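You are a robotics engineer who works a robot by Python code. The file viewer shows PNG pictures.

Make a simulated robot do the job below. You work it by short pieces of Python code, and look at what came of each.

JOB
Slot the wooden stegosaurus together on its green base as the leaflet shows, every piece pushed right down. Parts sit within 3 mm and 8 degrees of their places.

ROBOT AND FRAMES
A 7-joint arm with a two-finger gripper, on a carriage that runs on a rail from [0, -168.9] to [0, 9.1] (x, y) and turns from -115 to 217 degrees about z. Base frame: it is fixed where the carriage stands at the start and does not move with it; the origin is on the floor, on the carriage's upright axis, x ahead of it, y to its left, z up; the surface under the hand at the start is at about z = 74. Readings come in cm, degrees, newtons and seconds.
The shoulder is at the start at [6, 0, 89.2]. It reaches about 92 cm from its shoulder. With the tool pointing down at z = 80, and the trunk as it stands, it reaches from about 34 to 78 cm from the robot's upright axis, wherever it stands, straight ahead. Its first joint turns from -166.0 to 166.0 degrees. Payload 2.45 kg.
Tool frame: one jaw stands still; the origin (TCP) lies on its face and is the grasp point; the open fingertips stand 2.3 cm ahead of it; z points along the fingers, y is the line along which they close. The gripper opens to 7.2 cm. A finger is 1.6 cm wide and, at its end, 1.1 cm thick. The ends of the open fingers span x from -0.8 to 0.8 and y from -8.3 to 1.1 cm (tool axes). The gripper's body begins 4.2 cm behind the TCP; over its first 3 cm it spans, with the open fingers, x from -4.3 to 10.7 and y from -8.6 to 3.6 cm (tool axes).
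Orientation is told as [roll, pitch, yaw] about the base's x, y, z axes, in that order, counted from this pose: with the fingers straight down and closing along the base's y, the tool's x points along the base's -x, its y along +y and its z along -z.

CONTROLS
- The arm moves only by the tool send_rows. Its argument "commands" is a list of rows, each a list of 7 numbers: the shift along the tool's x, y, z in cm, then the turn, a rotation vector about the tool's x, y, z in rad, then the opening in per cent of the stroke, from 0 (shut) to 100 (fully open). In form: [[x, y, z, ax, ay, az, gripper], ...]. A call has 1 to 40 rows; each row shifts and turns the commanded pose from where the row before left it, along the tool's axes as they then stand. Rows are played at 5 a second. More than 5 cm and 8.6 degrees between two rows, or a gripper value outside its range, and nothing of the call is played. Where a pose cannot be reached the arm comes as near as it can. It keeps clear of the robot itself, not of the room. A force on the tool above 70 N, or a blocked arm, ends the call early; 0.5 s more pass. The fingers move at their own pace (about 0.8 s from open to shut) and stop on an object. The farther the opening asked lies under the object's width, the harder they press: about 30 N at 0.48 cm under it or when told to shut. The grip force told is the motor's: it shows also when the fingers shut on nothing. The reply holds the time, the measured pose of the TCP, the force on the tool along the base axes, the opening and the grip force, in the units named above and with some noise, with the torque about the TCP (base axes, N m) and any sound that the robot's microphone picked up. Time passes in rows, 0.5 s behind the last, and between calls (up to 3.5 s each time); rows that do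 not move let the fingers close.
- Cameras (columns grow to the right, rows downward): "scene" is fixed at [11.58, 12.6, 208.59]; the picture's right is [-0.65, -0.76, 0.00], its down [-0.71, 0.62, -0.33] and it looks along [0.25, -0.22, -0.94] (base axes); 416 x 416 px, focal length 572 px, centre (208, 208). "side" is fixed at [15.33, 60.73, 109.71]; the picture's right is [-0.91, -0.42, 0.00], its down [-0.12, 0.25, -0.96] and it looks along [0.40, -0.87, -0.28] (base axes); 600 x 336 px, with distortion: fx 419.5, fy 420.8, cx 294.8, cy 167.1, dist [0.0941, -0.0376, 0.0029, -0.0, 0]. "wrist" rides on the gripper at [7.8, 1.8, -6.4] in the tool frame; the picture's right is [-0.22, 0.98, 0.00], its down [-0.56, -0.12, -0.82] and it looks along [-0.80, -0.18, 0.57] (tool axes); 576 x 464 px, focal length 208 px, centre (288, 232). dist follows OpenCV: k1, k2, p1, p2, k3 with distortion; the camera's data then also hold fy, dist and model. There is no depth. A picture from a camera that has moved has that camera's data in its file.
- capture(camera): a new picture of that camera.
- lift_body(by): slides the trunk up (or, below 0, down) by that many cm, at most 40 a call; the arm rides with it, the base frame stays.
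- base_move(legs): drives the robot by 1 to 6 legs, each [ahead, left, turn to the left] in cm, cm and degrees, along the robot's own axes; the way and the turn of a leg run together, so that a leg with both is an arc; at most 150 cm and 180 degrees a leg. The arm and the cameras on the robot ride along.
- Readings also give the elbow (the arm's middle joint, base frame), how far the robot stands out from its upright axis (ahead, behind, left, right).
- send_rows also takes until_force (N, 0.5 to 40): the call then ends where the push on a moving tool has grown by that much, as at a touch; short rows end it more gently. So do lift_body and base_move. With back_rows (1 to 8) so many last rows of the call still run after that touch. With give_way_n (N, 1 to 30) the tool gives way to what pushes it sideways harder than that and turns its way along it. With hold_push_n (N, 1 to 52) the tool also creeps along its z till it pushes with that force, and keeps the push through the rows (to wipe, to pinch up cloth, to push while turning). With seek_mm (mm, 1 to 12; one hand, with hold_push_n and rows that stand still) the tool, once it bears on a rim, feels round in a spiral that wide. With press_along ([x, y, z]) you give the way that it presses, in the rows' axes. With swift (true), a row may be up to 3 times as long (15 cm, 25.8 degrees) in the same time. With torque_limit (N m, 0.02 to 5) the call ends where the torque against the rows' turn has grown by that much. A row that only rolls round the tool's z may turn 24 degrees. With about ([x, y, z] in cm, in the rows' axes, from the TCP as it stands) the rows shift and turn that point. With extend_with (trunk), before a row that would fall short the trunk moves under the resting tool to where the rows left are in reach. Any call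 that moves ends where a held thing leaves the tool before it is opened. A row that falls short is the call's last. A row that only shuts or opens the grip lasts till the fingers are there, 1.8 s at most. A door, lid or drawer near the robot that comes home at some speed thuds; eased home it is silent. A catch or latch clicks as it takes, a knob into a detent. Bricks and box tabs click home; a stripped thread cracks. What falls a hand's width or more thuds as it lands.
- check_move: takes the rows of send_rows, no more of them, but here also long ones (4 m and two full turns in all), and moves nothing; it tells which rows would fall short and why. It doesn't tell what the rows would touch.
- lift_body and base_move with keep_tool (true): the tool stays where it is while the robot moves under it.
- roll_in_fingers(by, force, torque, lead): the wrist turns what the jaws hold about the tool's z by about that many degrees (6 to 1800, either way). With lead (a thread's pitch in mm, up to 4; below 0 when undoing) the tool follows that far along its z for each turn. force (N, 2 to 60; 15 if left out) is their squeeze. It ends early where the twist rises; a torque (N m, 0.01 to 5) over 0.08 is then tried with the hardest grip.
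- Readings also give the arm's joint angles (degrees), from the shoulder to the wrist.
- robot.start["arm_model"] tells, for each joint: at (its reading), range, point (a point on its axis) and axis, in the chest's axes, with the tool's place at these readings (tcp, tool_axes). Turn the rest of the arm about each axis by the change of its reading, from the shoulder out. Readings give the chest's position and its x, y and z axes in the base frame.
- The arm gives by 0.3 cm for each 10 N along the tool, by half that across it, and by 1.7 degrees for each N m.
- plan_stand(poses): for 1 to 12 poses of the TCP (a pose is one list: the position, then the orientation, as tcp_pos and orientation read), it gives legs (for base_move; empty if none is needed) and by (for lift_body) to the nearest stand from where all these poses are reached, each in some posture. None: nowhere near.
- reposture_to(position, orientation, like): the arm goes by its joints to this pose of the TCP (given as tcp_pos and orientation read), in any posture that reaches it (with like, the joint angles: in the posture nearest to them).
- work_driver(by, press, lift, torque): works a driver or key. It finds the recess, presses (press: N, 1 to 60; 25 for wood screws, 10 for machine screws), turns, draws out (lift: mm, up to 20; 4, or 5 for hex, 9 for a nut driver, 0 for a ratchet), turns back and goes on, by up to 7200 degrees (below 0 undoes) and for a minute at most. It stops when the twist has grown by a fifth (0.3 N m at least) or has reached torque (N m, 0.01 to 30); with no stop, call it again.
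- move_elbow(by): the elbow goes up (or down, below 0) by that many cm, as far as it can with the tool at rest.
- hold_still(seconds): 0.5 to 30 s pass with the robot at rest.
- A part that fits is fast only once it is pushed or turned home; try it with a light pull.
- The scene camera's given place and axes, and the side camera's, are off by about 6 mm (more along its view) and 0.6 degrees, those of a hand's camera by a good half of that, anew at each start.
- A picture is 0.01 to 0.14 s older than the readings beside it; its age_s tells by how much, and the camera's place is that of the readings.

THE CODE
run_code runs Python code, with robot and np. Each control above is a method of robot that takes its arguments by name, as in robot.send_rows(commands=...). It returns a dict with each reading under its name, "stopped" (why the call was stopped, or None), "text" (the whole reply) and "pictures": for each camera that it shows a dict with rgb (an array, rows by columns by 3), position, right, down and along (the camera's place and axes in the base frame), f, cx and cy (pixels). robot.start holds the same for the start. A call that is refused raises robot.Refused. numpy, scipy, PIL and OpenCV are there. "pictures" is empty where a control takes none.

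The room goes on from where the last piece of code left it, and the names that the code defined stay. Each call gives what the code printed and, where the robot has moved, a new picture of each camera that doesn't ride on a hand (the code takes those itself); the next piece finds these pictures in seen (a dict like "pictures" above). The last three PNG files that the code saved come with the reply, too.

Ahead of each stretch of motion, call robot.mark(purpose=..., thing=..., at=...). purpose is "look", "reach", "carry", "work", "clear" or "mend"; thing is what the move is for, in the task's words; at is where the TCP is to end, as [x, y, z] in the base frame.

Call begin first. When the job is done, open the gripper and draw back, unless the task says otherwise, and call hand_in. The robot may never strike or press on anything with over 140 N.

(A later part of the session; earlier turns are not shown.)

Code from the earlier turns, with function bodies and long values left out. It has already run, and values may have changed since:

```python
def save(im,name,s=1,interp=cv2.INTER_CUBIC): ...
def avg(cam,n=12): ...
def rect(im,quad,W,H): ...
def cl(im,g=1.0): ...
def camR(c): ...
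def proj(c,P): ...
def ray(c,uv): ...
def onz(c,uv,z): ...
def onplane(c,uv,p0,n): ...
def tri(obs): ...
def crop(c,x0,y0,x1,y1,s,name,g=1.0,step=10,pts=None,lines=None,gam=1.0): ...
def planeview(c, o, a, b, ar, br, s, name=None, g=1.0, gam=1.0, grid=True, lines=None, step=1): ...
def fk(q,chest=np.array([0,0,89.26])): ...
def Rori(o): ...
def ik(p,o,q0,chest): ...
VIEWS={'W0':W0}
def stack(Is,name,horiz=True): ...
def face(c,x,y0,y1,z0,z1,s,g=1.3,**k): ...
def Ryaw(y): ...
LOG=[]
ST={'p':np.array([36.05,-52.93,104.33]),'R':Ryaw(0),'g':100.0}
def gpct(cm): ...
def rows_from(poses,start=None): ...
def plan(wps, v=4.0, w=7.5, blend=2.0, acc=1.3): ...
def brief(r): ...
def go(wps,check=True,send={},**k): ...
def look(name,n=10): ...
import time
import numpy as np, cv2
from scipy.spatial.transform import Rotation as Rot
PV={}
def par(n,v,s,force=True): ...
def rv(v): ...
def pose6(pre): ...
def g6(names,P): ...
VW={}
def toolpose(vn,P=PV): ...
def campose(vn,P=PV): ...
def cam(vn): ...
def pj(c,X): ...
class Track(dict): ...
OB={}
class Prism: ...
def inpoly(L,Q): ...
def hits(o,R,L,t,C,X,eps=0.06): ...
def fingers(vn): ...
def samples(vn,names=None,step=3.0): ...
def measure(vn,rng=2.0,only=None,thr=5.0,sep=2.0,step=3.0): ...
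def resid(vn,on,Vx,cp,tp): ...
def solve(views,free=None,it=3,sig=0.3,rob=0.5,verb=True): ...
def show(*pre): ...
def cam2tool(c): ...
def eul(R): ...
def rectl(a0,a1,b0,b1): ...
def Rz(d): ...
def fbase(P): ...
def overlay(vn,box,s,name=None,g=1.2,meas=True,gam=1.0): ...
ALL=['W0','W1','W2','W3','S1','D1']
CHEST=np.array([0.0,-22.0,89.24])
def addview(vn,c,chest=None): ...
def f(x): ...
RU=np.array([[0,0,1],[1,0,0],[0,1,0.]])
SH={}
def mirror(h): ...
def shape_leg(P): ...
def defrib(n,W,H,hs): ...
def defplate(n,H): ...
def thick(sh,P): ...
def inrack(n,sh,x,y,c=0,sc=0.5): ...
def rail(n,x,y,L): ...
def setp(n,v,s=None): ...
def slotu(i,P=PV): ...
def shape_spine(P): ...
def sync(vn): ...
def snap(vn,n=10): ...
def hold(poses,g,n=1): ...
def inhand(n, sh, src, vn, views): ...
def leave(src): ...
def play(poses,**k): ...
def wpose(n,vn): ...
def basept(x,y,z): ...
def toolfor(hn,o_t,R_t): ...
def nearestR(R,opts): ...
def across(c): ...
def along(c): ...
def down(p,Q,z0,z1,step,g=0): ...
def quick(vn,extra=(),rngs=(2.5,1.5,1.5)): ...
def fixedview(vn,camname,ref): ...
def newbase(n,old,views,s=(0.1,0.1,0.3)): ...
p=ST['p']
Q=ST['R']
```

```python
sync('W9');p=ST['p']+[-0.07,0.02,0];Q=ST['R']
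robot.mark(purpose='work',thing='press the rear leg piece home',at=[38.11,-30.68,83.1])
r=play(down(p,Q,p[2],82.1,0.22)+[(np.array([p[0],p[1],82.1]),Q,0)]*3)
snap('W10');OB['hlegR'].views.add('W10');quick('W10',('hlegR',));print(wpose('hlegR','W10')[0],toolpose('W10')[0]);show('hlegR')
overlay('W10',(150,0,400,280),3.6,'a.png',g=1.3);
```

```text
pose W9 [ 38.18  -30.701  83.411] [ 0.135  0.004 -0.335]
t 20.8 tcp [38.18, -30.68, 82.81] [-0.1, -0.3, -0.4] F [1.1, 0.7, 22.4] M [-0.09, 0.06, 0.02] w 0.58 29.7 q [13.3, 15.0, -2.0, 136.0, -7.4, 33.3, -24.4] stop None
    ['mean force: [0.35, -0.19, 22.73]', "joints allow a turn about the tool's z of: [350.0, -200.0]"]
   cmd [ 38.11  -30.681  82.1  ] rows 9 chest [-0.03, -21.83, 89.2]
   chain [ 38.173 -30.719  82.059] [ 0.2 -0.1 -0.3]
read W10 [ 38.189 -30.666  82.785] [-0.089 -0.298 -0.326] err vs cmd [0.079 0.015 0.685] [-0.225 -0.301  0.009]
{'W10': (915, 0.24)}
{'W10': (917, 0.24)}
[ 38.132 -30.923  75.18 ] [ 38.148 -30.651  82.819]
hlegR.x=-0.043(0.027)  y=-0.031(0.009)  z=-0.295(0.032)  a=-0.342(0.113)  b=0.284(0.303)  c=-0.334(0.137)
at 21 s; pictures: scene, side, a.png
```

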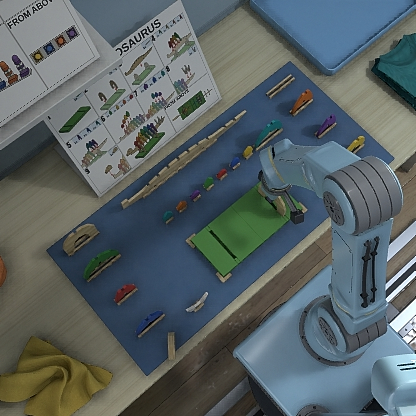

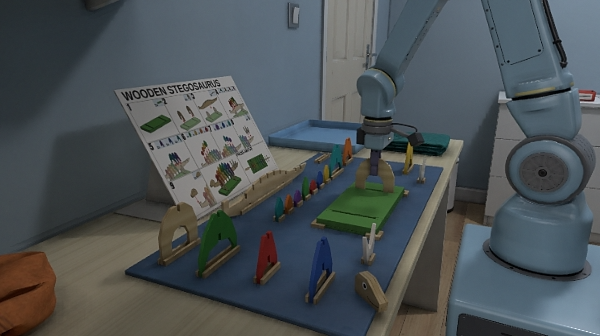

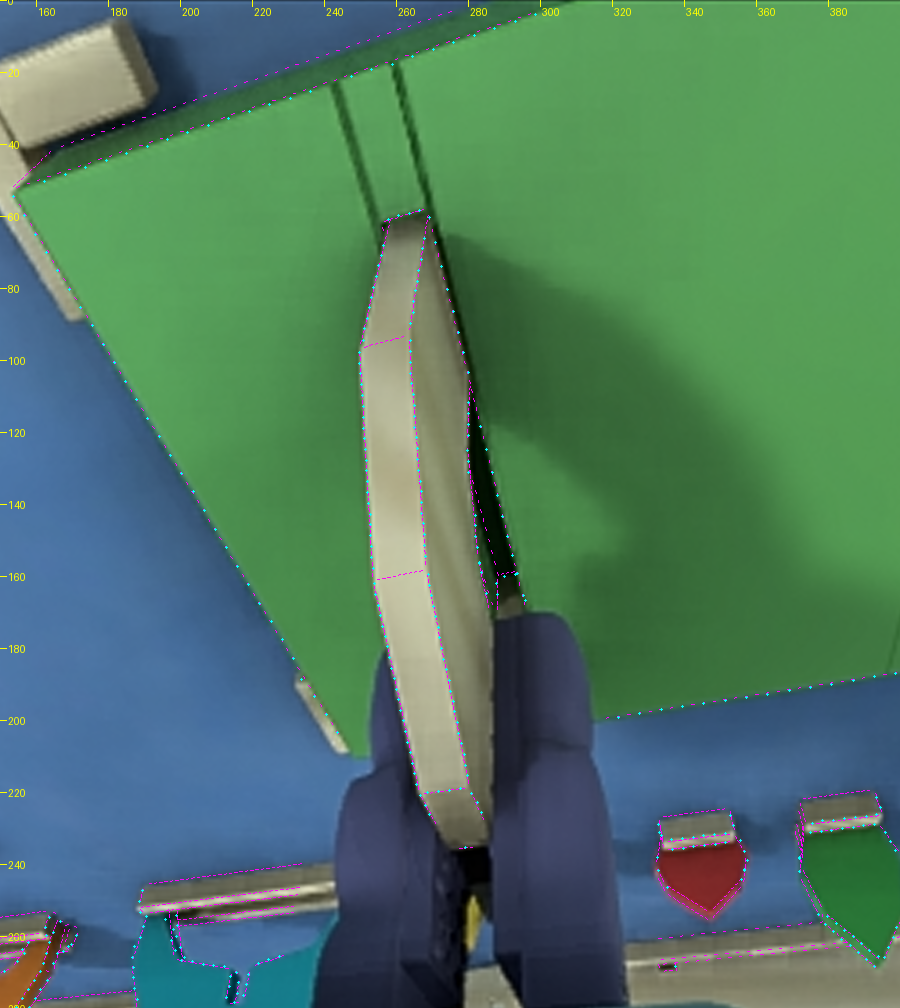

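```python
p=ST['p'].copy();Q=ST['R']
robot.mark(purpose='work',thing='light pull on the rear leg piece',at=[38.11,-30.68,83.05])
r=play([(p+[0,0,0.4],Q,0),(p+[0,0,0.75],Q,0),(p+[0,0,0.9],Q,0)]+[(p+[0,0,1.0],Q,0)]*4)
snap('W11');OB['hlegR'].views.add('W11');quick('W11',('hlegR',));print(wpose('hlegR','W11')[0],toolpose('W11')[0]);show('hlegR')
```

```text
t 22.3 tcp [38.06, -30.64, 83.04] [0.1, -0.1, -0.3] F [-0.4, -0.5, -0.4] M [-0.03, 0.01, 0.0] w 0.58 29.1 q [13.4, 14.6, -1.9, 135.9, -7.5, 34.2, -24.7] stop None
    ['mean force: [-0.01, 0.15, -0.54]', "joints allow a turn about the tool's z of: [350.0, -200.0]"]
   cmd [ 38.11  -30.681  83.1  ] rows 7 chest [0.02, -21.84, 89.2]
   chain [ 38.171 -30.72   83.059] [ 0.2 -0.1 -0.3]
read W11 [ 38.104 -30.618  83.029] [ 0.102 -0.109 -0.352] err vs cmd [-0.006  0.064 -0.071] [-0.033 -0.112 -0.018]
{'W11': (927, 0.24)}
{'W11': (925, 0.24)}
[ 38.065 -30.907  75.43 ] [ 38.078 -30.643  83.048]
hlegR.x=-0.036(0.026)  y=-0.029(0.009)  z=-0.318(0.026)  a=-0.201(0.084)  b=-0.050(0.165)  c=-0.345(0.138)
at 22 s; pictures: scene, side
```

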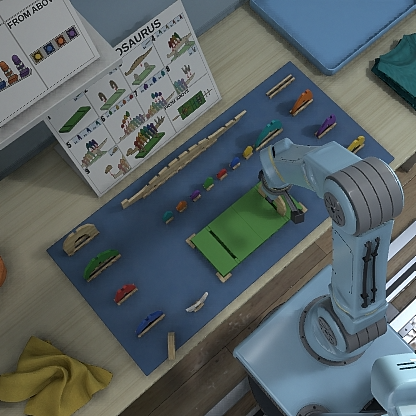

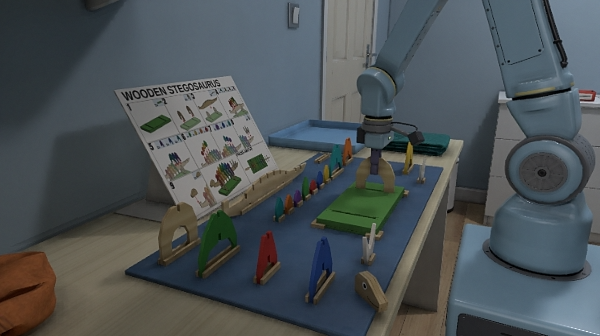

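```python
sync('W11');p=ST['p']+[0.01,-0.01,0];Q=ST['R']
robot.mark(purpose='work',thing='seat the rear leg piece',at=[38.09,-30.65,82.8])
r=play([(p-[0,0,0.18],Q,0),(p-[0,0,0.34],Q,0),(p-[0,0,0.36],Q,0)])
robot.mark(purpose='clear',thing='rear leg piece',at=[38.09,-30.2,88.5])
p=ST['p'].copy();g=gpct(1.7)
ps=[(p+[0,0,0.08],Q,g)];ST0=dict(ST)
ST['p']=ps[-1][0];ST['g']=g
ps=[(p,Q,g)]+plan([(p+[0,0.45,0.25],0,g,0.3),(p+[0,0.45,5.2],0,g)],v=3)
ST.update(ST0);r=play(ps)
robot.mark(purpose='reach',thing='leg piece (left)',at=[61.3,10.03,82.6])
r=go([(ST['p']+[0,0,1.5],0,g,1.4),([61.75,10.03,89],-90,gpct(2.0),3),([61.75,10.03,87.3],-90,None)])
snap('W12');ALL.append('W12')
def placed(n,sh,o0,R1,since,s=(0.1,0.1,0.1,0.7,0.7,0.7)):
    for k,ss in zip('xyzabc',s): par(n+'.'+k,0,ss)
    names=pose6(n);o0=np.array(o0,float);R1=np.array(R1)
    def f(P):
        t,A=g6(names,P);return o0+t,A@R1,SH[sh](P),thick(sh,P)
    ob=Prism(n,f);ob.sh=sh;ob.gone={v for v in VW if v not in since};return ob
placed('mlegR','leg',[38.09,-30.94,75.21],Rz(90)@RU,{'W12'})
fixedview('D12','side','D1');
for n in OB:
    if OB[n].views is None: OB[n].gone.add('D6')
quick('W12',('legL','rlegL'));show('legL','W12')
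overlay('W12',(0,0,576,280),2.7,'a.png',g=1.3);overlay('D12',(330,140,420,240),9,'b.png',g=1.7);
```

```text
pose W11 [ 38.078 -30.643  83.048] [ 0.059 -0.124 -0.334]
t 23.0 tcp [37.99, -30.76, 82.79] [0.1, -0.2, -0.4] F [-1.6, 0.2, 4.7] M [0.0, -0.09, 0.02] w 0.58 29.5 q [13.5, 14.9, -1.9, 136.1, -7.2, 33.4, -24.6] stop None
    ["joints allow a turn about the tool's z of: [350.0, -200.0]"]
   cmd [ 38.088 -30.653  82.688] rows 3 chest [0.0, -21.83, 89.21]
   chain [ 38.181 -30.729  82.699] [ 0.2 -0.1 -0.3]
t 25.1 tcp [38.05, -30.16, 87.8] [-0.3, 0.2, 0.0] F [-0.5, -0.2, 0.4] M [0.0, -0.02, -0.01] w 1.69 0.1 q [12.2, 8.5, -2.2, 132.5, -11.8, 45.5, -26.3] stop None
    ["joints allow a turn about the tool's z of: [350.0, -150.0]"]
   cmd [ 38.088 -30.203  87.888] rows 5 chest [0.01, -21.84, 89.2]
   chain [ 38.182 -30.292  87.9  ] [0.141 0.023 0.034]
t 28.6 tcp [61.68, 10.26, 87.11] [-0.1, -0.2, -89.7] F [0.1, 0.8, -0.1] M [-0.03, 0.04, 0.02] w 1.94 0.1 q [-35.4, 48.4, -11.1, 63.3, -14.9, 82.0, 91.2] stop None
    ["joints allow a turn about the tool's z of: [160.0, -290.0]"]
   cmd [61.75 10.03 87.3 ] rows 16 chest [-0.0, -21.97, 89.14]
   chain [61.82   9.956 87.401] [ -0.023   0.141 -89.966]
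read W12 [61.669 10.18  87.132] [ -0.082  -0.274 -89.793] err vs cmd [-0.081  0.15  -0.168] [-0.275  0.081  0.207]
{'W12': (811, 0.36)}
{'W12': (807, 0.37)}
legL.x=61.060(0.015)  y=10.020(0.011)  c=0.283(0.105)  b=-0.312(0.094)
W12.x=0.015(0.008)  y=-0.033(0.010)  z=0.009(0.011)  a=-0.039(0.029)  b=-0.062(0.023)  c=0.123(0.023)
at 29 s; pictures: scene, side, a.png, b.png
```

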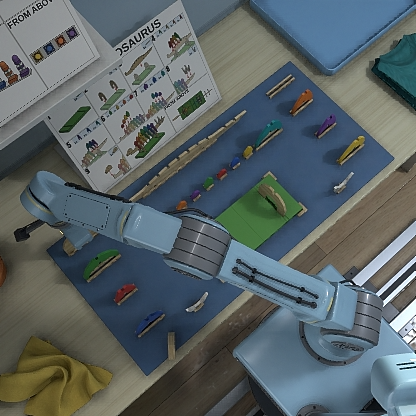

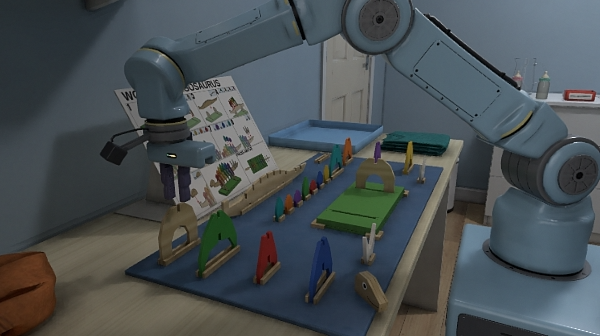

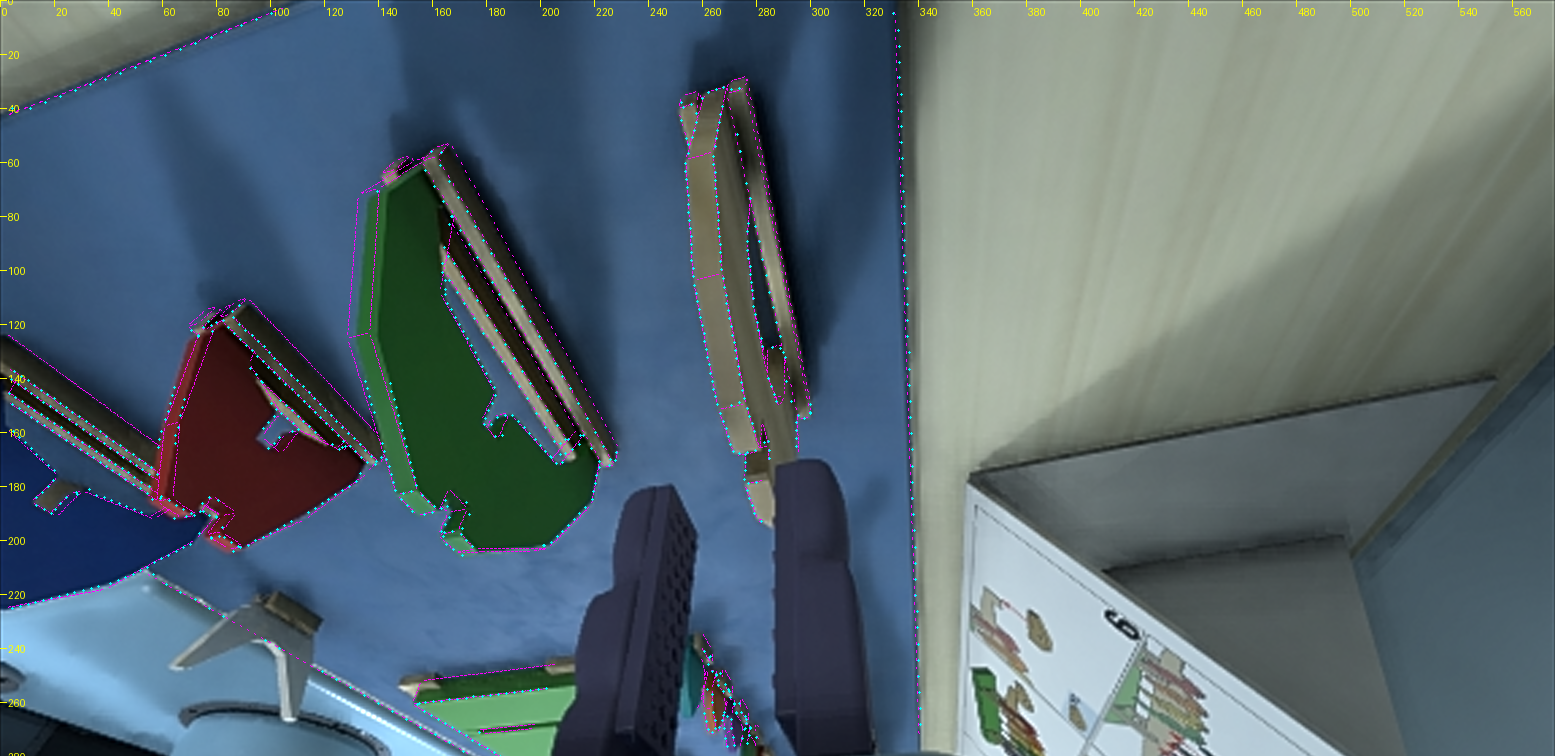

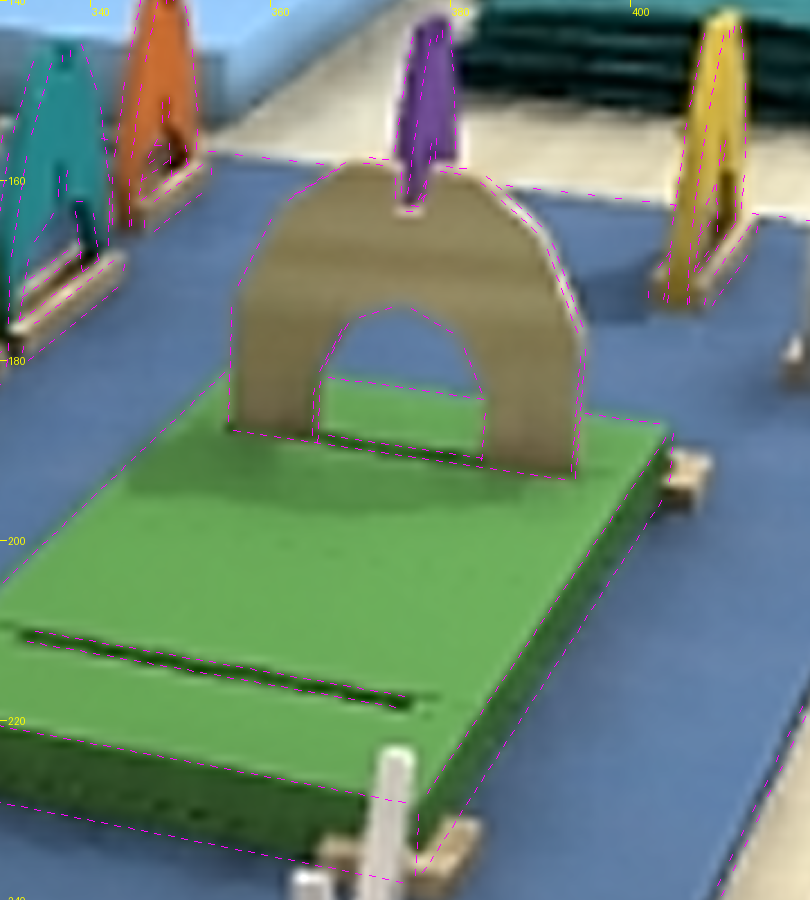

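```python
for rd,pc,Rc in LOG:
    pf,Rf,_=fk(rd['joint angles'],np.array(rd['chest position']));pf2=fk(rd['joint angles'],CHEST)[0]
    print(rd['time'],rd['chest position'],rd['robot x, y, heading'],np.array(rd['tcp_pos'])-pf,np.array(rd['tcp_pos'])-pf2,np.degrees(Rot.from_matrix(Rori(rd['orientation'])@Rf.T).as_rotvec()))
for vn in VW:
    if VW[vn]['wrist']:
        rd=VW[vn]['c']['read'];p,R=toolpose(vn);pf,Rf,_=fk(rd['joint angles'],np.array(rd['chest position']));print(vn,p-pf,p-rd['tcp_pos'],p-cam2tool(VW[vn]['c'])[0],np.degrees(Rot.from_matrix(R@Rf.T).as_rotvec()))
```

```text
4.0 [0.02, -22.09, 89.17] [-0.04, -21.79, -0.0] [-0.03   0.154 -0.006] [-0.01   0.064 -0.076] [ 0.1    0.078 -0.052]
6.2 [0.01, -22.08, 89.17] [-0.04, -21.79, -0.0] [0.037 0.063 0.082] [ 0.047 -0.017  0.012] [ 0.027  0.042 -0.007]
8.0 [0.01, -22.09, 89.17] [-0.04, -21.79, -0.0] [-0.042  0.067  0.054] [-0.032 -0.023 -0.016] [ 0.011  0.025 -0.113]
12.3 [0.0, -22.09, 89.17] [-0.04, -21.79, -0.0] [-0.032  0.106  0.028] [-0.032  0.016 -0.042] [-0.016 -0.012 -0.049]
14.3 [0.01, -22.09, 89.16] [-0.04, -21.79, -0.0] [-0.062  0.099 -0.114] [-0.052  0.009 -0.194] [-0.116  0.125  0.063]
15.8 [0.01, -22.09, 89.17] [-0.04, -21.79, -0.0] [0.014 0.181 0.002] [ 0.024  0.091 -0.068] [ 0.075 -0.054 -0.023]
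17.9 [0.01, -22.09, 89.15] [-0.04, -21.79, -0.0] [ 0.082 -0.038 -0.007] [ 0.092 -0.128 -0.097] [ 0.123  0.067 -0.022]
18.9 [0.01, -22.09, 89.17] [-0.04, -21.79, -0.0] [0.036 0.116 0.053] [ 0.046  0.026 -0.017] [-0.11  -0.079  0.151]
20.8 [-0.03, -21.83, 89.2] [-0.04, -21.79, -0.0] [-0.007 -0.195  0.038] [-0.037 -0.025 -0.002] [-0.038 -0.023 -0.099]
22.3 [0.02, -21.84, 89.2] [-0.04, -21.79, -0.0] [-0.066 -0.205  0.003] [-0.046 -0.045 -0.037] [-0.024 -0.053  0.066]
23.0 [0.0, -21.83, 89.21] [-0.04, -21.79, -0.0] [-0.131 -0.279 -0.016] [-0.131 -0.109 -0.046] [0.006 0.031 0.031]
25.1 [0.01, -21.84, 89.2] [-0.04, -21.79, -0.0] [-0.047 -0.1   -0.045] [-0.037  0.06  -0.085] [-0.038  0.008 -0.049]
28.6 [-0.0, -21.97, 89.14] [-0.04, -21.79, -0.0] [0.024 0.107 0.038] [ 0.024  0.137 -0.062] [0.101 0.055 0.112]
W0 [ 0.068  0.035 -0.03 ] [-0.034 -0.017  0.016] [ 0.012  0.029 -0.031] [ 0.04  -0.061  0.032]
W1 [ 0.075 -0.059 -0.072] [-0.016  0.026  0.025] [-0.159 -0.038  0.043] [ 0.023 -0.081  0.078]
W2 [0.022 0.083 0.061] [ 0.052 -0.071  0.067] [-0.028  0.023 -0.027] [ 0.083  0.011 -0.08 ]
W3 [0.02  0.076 0.035] [-0.017  0.012 -0.046] [ 0.104 -0.007  0.079] [-0.019  0.007  0.026]
W4 [-0.008  0.056  0.04 ] [ 0.035 -0.01  -0.014] [-0.143  0.189  0.03 ] [-0.049  0.037 -0.007]
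W5 [-0.017  0.048  0.052] [ 0.015 -0.058  0.024] [ 0.001  0.03  -0.139] [-0.055 -0.022 -0.123]
W6 [-0.042  0.094  0.011] [ 0.019 -0.006  0.125] [-0.017  0.068 -0.124] [-0.025  0.044 -0.022]
W7 [0.032 0.066 0.076] [ 0.018 -0.115  0.075] [-0.008  0.085  0.004] [-0.024 -0.11  -0.076]
W8 [-0.032  0.06   0.031] [-0.114  0.099  0.037] [-0.094  0.124 -0.032] [-0.017  0.012 -0.071]
W9 [0.035 0.044 0.094] [-0.    -0.071  0.041] [-0.016  0.069 -0.008] [-0.076 -0.175  0.016]
W10 [-0.039 -0.167  0.047] [-0.032  0.029  0.009] [0.05  0.015 0.09 ] [-0.056 -0.083  0.01 ]
W11 [-0.048 -0.208  0.011] [ 0.018 -0.003  0.008] [-0.052 -0.013  0.103] [-0.065 -0.077  0.032]
W12 [ 0.028 -0.006  0.069] [ 0.004 -0.113  0.031] [ 0.052 -0.024  0.015] [-0.012 -0.025  0.142]
at 29 s; pictures: none, as the robot has not moved
```

```python
KEY=['W0','W1','W2','W3','S1','D1','W4','W5','W12']
for n in('W6','W7','W8','W9','W10','W11'): OB['hlegR'].views.discard(n)
for k,v in zip('xyzabc',(-0.035,-0.03,0,-0.2,-0.17,-0.24)): PV['hlegR.'+k]=v
def glob(views=None,re=(),rngs=(1.5,)):
    for rng in rngs:
        for vn in re: measure(vn,rng)
        solve(views or KEY,rob=rng/3,it=2,verb=rng==rngs[-1])
t0=time.time();glob(re=['W12'],rngs=(3,2.5,2));glob(re=KEY);print(time.time()-t0)
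show('m','g','leg','legL','rlegL','Rgreen','Rred','Rblue','W12')
overlay('W12',(0,20,340,280),4.4,'a.png',g=1.5);
```

```text
{'W0': (972, 0.2), 'W1': (804, 0.22), 'W2': (455, 0.24), 'W3': (780, 0.19), 'S1': (510, 0.15), 'D1': (632, 0.23), 'W4': (830, 0.22), 'W5': (986, 0.21), 'W12': (898, 0.17)}
{'W0': (967, 0.2), 'W1': (783, 0.22), 'W2': (453, 0.25), 'W3': (784, 0.18), 'S1': (514, 0.14), 'D1': (662, 0.25), 'W4': (836, 0.21), 'W5': (979, 0.21), 'W12': (906, 0.16)}
5.984508752822876
m.x=0.070(0.029)  y=-0.003(0.029)  z=-0.040(0.098)  a=0.005(0.030)  b=-0.413(0.036)  c=0.253(0.044)
g.t=0.575(0.002)  sw=0.704(0.005)  rg=0.755(0.006)  rw=0.462(0.004)  rh=1.008(0.013)
leg.ah=5.259(0.057)  a1u=1.462(0.050)  a1w=4.588(0.067)  a2u=2.231(0.023)  a2w=2.932(0.086)  a3u=2.235(0.020)  W=4.469(0.012)  o1u=4.531(0.013)  o1w=4.835(0.044)  o2u=3.427(0.029)  o2w=7.457(0.041)  o3u=1.611(0.016)  H=8.865(0.019)  d=1.147(0.028)  ch=0.065(0.008)
legL.x=61.071(0.042)  y=10.060(0.043)  c=0.106(0.107)  b=-0.238(0.094)
rlegL.x=61.030(0.042)  y=10.052(0.045)  L=9.082(0.037)
Rgreen.x=53.045(0.045)  y=10.076(0.042)  c=0.096(0.156)  b=0.130(0.150)
Rred.x=44.061(0.054)  y=10.075(0.043)  c=0.193(0.339)  b=0.158(0.271)
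Rblue.x=35.092(0.062)  y=10.071(0.045)  c=0.006(0.319)  b=0.022(0.379)
W12.x=0.006(0.035)  y=-0.020(0.035)  z=-0.013(0.023)  a=-0.012(0.043)  b=-0.024(0.045)  c=0.027(0.037)
at 29 s; pictures: a.png
```

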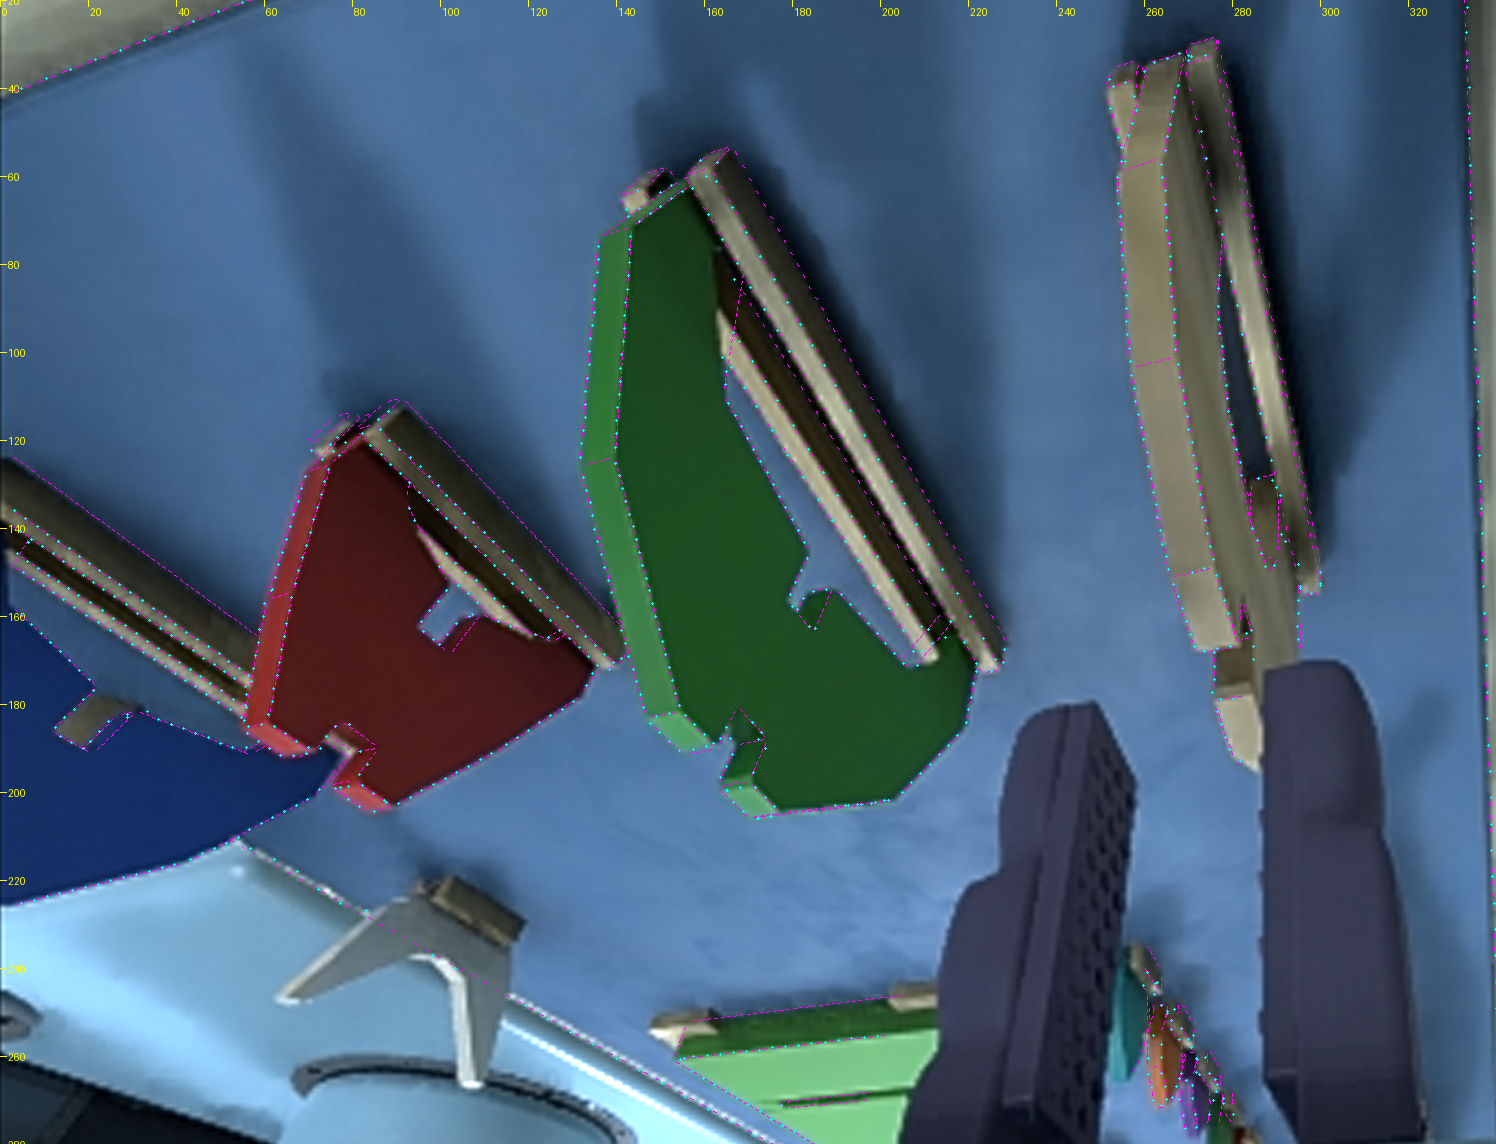

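```python
def grasp(n,vn,z,yaw=-90,gap=0.25,g=1.6,du=0.0,extra=0.0):
    sync(vn);o,R,_,t=OB[n].fn(PV);Q=Ryaw(yaw) if np.isscalar(yaw) else yaw;ty=Q[:,1]
    c=o+R[:,1]*(z-1.0-o[2])+R[:,0]*du;c[2]=z;p=c+ty*(t/2+0.012+extra)
    ps=plan([(p+ty*gap+[0,0,0.6],Q,gpct(g),0.8),(p,Q,None)],v=2.2,acc=0.9)
    return play(hold(ps,0))
def took(n,vn,rngs=(2.5,1.5,1.5)):
    snap(vn);leave(n);OB[n].views.discard(vn);h='h'+n
    inhand(h,OB[n].sh,n,vn,[vn]);quick(vn,(h,),rngs)
    # link to where the part stood
    o0,R0_,_,_=OB[n].fn(PV);o,R=wpose(h,vn);print('in hand',OB[h].fn(PV)[0],'moved',o-o0,np.degrees(Rot.from_matrix(R@R0_.T).as_rotvec()));show(h)
r=grasp('legL','W12',82.6)
took('legL','W13')
overlay('W13',(150,0,400,280),3.6,'a.png',g=1.5);
```

```text
pose W12 [61.675 10.16  87.119] [ -0.058  -0.287 -89.766]
t 30.7 tcp [61.27, 9.98, 82.61] [0.4, 0.3, -90.3] F [-0.6, 0.0, 0.6] M [0.02, 0.01, 0.02] w 0.61 30.1 q [-35.5, 49.9, -10.7, 68.5, -11.1, 73.0, 94.2] stop None
    ["joints allow a turn about the tool's z of: [160.0, -290.0]"]
   cmd [61.341 10.06  82.6  ] rows 6 chest [-0.01, -21.98, 89.14]
   chain [61.489  9.891 82.882] [  0.033   0.427 -90.2  ]
read W13 [61.305  9.97  82.634] [  0.36    0.201 -90.303] err vs cmd [-0.036 -0.09   0.034] [ 0.201 -0.361 -0.304]
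{'W13': (845, 0.21)}
{'W13': (846, 0.21)}
in hand [ 0.076 -0.243  8.03 ] moved [ 0.062 -0.018 -0.043] [ 0.09  -0.292  0.101]
hlegL.x=0.001(0.031)  y=-0.001(0.009)  z=0.018(0.031)  a=-0.213(0.088)  b=0.115(0.244)  c=-0.472(0.147)
at 31 s; pictures: scene, side, a.png
```

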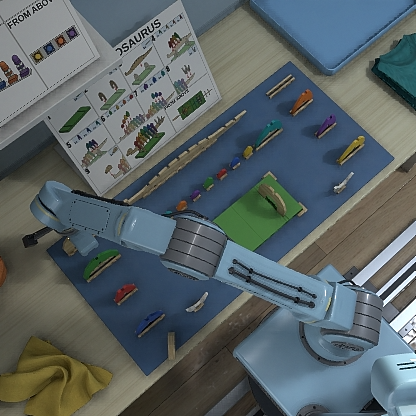

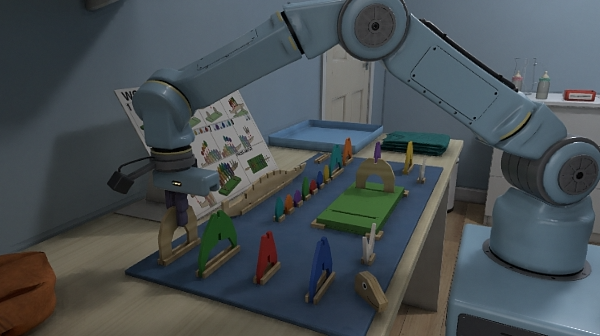

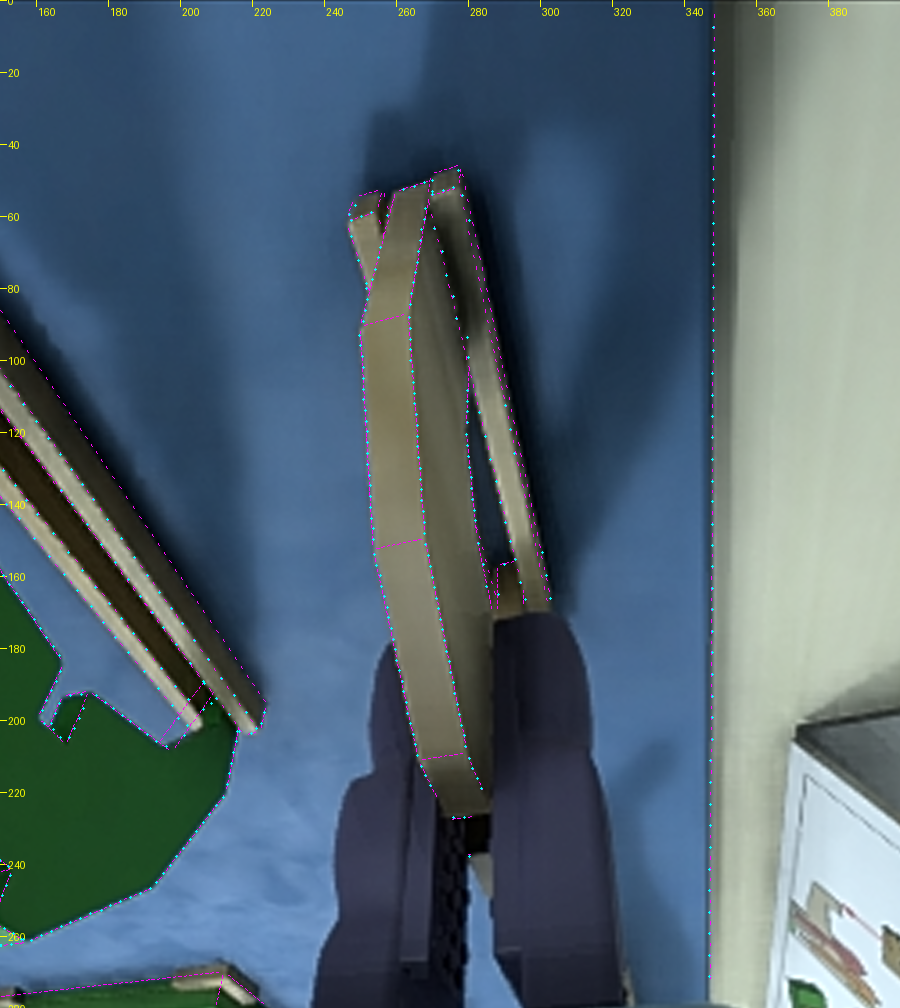

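```python
c=cam('D12')
for uv in [(155,49),(125,68),(128,100),(141,52),(132,57)]: print(uv,onplane(c,uv,[0,10.2,0],[0,1,0]))
print(fk(VIEWS['W12']['read']['joint angles'],CHEST)[2])
c=cam('W12');crop(c,330,250,576,464,4,'a.png',1.8);
```

```text
(155, 49) [ 62.399  10.2   108.359]
(125, 68) [ 68.827  10.2   105.405]
(128, 100) [ 69.025  10.2   100.405]
(141, 52) [ 65.189  10.2   107.879]
(132, 57) [ 67.111  10.2   107.105]
[[  6.    -22.     72.4  ]
 [  6.    -22.     89.24 ]
 [ 13.425 -16.725  97.322]
 [ 33.203  -3.574 113.376]
 [ 42.979   1.59  113.202]
 [ 61.659  10.221 105.331]
 [ 61.66   10.183  98.331]]
at 31 s; pictures: a.png
```

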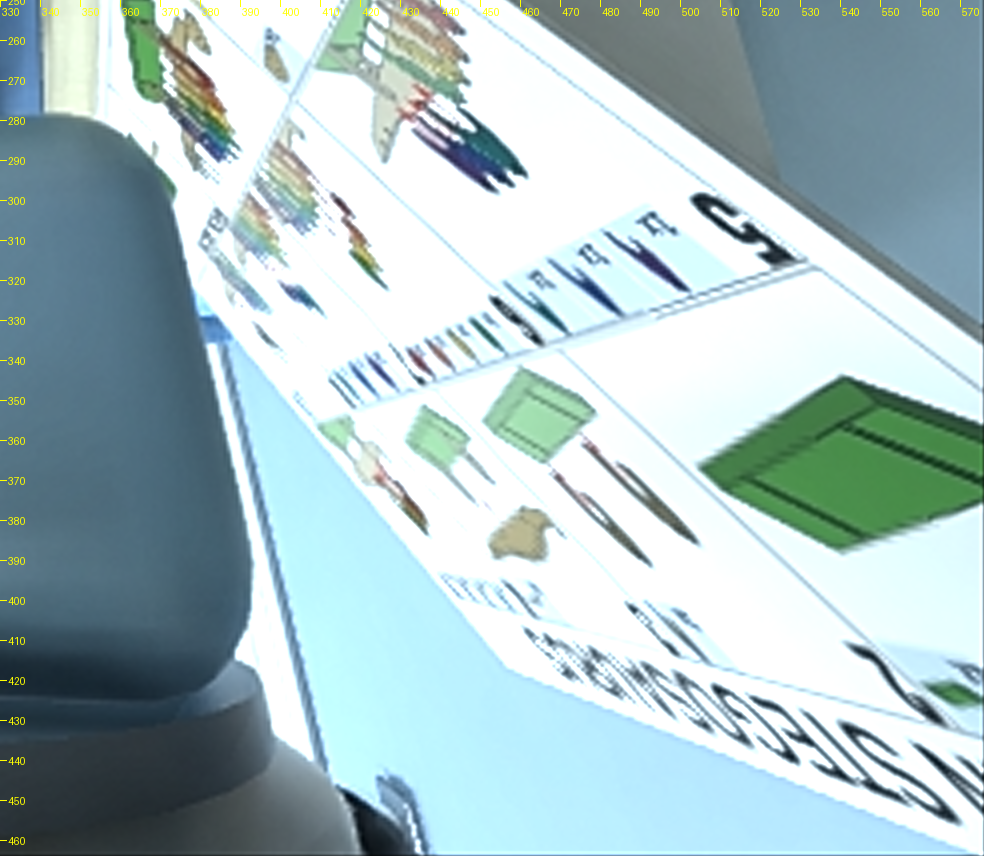

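```python
BASE='base8'
def basept(x,y,z): return np.array([PV[BASE+'.x'],PV[BASE+'.y'],PV['mat.z']+PV['base.h']])+Rz(PV[BASE+'.c'])@np.array([x,y,z])
def still(ps,n=2): return ps+[ps[-1]]*n
sync('W13');o,R=wpose('hlegL','W13')
p,Q=toolfor('hlegL',basept(0,8.0,0.6),nearestR(Rz(90)@R,across(0)));print(p,eul(Q))
robot.mark(purpose='carry',thing='leg piece to the front slot of the base',at=list(map(float,p-[0,0,1.8])))
p0=ST['p'].copy()
ps=plan([(p0+[0,0,2.5],None,0,1),([60.3,9.3,94],-88,0,4),([p[0],p[1],93.5],Q,0,7),(p,Q,0)])
r=play(still(ps))
snap('W14');OB['hlegL'].views.add('W14');KEY+=['W13','W14']
newbase('base14',BASE,{'W14'});BASE='base14'
quick('W14',('hlegL','mlegR',BASE));glob(re=['W14'])
show('m','hlegL','W14',BASE,'mlegR');print(wpose('hlegL','W14'),basept(0,8,0))
overlay('W14',(0,0,576,280),2.7,'a.png',g=1.3);
```

```text
pose W13 [61.33   9.94  82.608] [  0.316   0.177 -90.263]
[ 38.129 -14.699  85.032] [-0.214  0.084 -0.472]
t 35.0 tcp [38.26, -14.87, 84.93] [-0.3, 0.6, -0.6] F [0.2, 0.3, 0.4] M [0.01, 0.0, 0.01] w 0.61 29.5 q [-12.9, 12.1, -0.1, 134.5, -10.4, 39.5, 3.3] stop None
    ['mean force: [-0.22, 0.1, -0.29]', "joints allow a turn about the tool's z of: [320.0, -220.0]"]
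   cmd [ 38.129 -14.699  85.032] rows 21 chest [-0.01, -21.98, 89.14]
   chain [ 38.328 -14.786  85.311] [ 0.035  0.367 -0.405]
read W14 [ 38.285 -14.768  84.983] [-0.323  0.566 -0.545] err vs cmd [ 0.155 -0.069 -0.049] [-0.105  0.483 -0.073]
{'W14': (1146, 0.25)}
{'W14': (1148, 0.25)}
{'W0': (967, 0.2), 'W1': (783, 0.21), 'W2': (453, 0.25), 'W3': (784, 0.18), 'S1': (514, 0.15), 'D1': (662, 0.26), 'W4': (836, 0.2), 'W5': (979, 0.2), 'W12': (906, 0.16), 'W13': (846, 0.2), 'W14': (1148, 0.23)}
m.x=0.070(0.026)  y=0.002(0.024)  z=-0.042(0.061)  a=0.016(0.026)  b=-0.421(0.032)  c=0.242(0.037)
hlegL.x=0.010(0.030)  y=0.009(0.022)  z=-0.008(0.059)  a=-0.149(0.063)  b=-0.005(0.163)  c=-0.366(0.111)
W14.x=-0.008(0.023)  y=0.019(0.024)  z=0.010(0.018)  a=-0.005(0.029)  b=-0.010(0.040)  c=0.016(0.029)
base14.x=38.095(0.026)  y=-22.913(0.025)  c=0.102(0.056)
mlegR.x=0.006(0.030)  y=-0.044(0.053)  z=-0.011(0.060)  a=-0.320(0.303)  b=-0.180(0.150)  c=-0.328(0.269)
(array([ 38.125, -15.034,  76.991]), array([[-1.   ,  0.006,  0.003],
       [ 0.003,  0.003,  1.   ],
       [ 0.006,  1.   , -0.003]])) [ 38.081 -14.913  76.405]
at 35 s; pictures: scene, side, a.png
```

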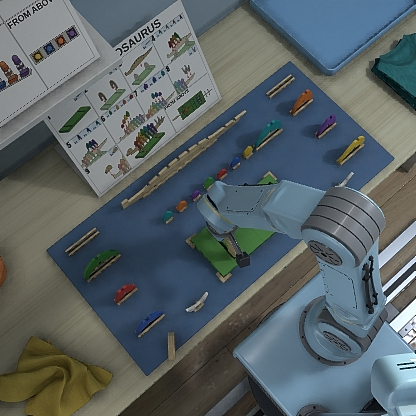

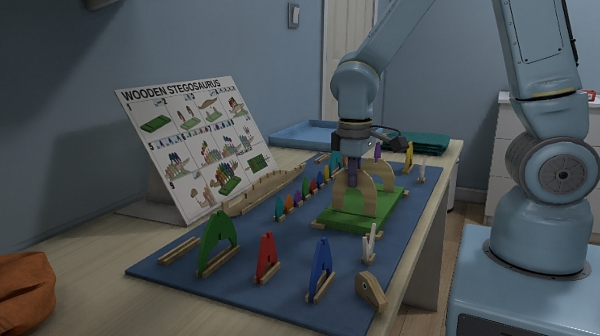

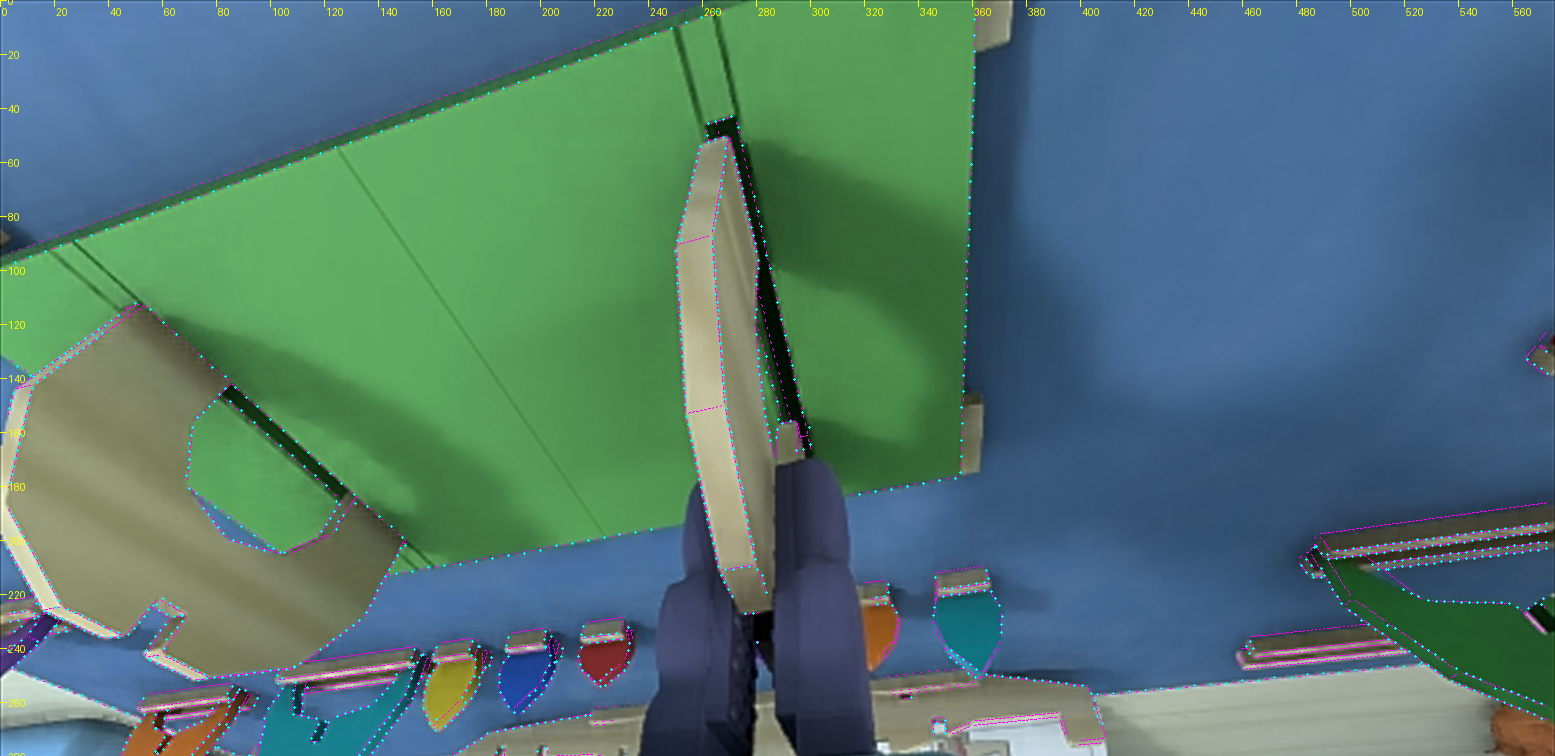

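```python
def insert(hn,vn,o_t,R_t,h0,force=8,over=0.7,step=0.2,thing=''):
    # o_t: seated origin of the part; h0: height over seat where the sideways correction must be done
    sync(vn);p,Q=toolfor(hn,o_t,R_t);z0=ST['p'][2];print('to',p,eul(Q),'shift',p-ST['p'],np.degrees(Rot.from_matrix(Q@ST['R'].T).as_rotvec()))
    z1=max(p[2]+h0,z0-0.25) if z0>p[2]+h0 else z0
    ps=[(np.array([p[0],p[1],z1]),Q,0)]+down(p,Q,z1,p[2]-over,step)
    robot.mark(purpose='work',thing=thing,at=list(map(float,p)))
    r=play(ps,until_force=force);print('height over seat',r['tcp_pos'][2]-p[2]);return r
def after(hn,vn,extra=()):
    snap(vn);OB[hn].views.add(vn);quick(vn,extra);o,R=wpose(hn,vn);print('part at',o,'\n',R);return o,R
o,R=wpose('hlegL','W14')
r=insert('hlegL','W14',basept(0,8.0,-1.2),nearestR(R,across(PV[BASE+'.c'])),1.5,force=10,thing='press the leg piece into the front slot')
after('hlegL','W15')
overlay('W15',(150,0,400,280),3.6,'a.png',g=1.3);
```

```text
pose W14 [ 38.276 -14.749  84.993] [-0.329  0.556 -0.53 ]
to [ 38.181 -14.652  83.209] [-0.15   0.203 -0.263] shift [-0.095  0.097 -1.784] [ 0.176 -0.353  0.265]
t 38.2 tcp [38.11, -14.71, 83.27] [-0.1, 0.0, 0.0] F [1.0, 0.3, 1.7] M [0.0, 0.03, 0.04] w 0.61 29.3 q [-13.0, 14.1, 0.0, 136.2, -9.2, 34.5, 4.6] stop stopped in row 13: the force on the tool changed by as much as was asked; the commanded pose now lies on the row's line, as far along as the tool got
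    ["joints allow a turn about the tool's z of: [320.0, -230.0]", "stopped in row 13: the force on the tool changed by as much as was asked; the commanded pose now lies on the row's line, as far along as the tool got"]
   cmd [ 38.11 -14.71  83.27] rows 13 chest [-0.01, -21.98, 89.13]
   chain [ 38.11 -14.71  83.27] [-0.1  0.   0. ]
height over seat 0.06139496717344173
read W15 [ 38.151 -14.656  83.244] [-0.181 -0.037 -0.042] err vs cmd [ 0.041  0.054 -0.026] [-0.081 -0.037 -0.042]
{'W15': (938, 0.26)}
{'W15': (938, 0.26)}
part at [ 38.108 -14.928  75.225] 
 [[-1.    -0.005 -0.006]
 [-0.006  0.001  1.   ]
 [-0.005  1.    -0.001]]
at 38 s; pictures: scene, side, a.png
```

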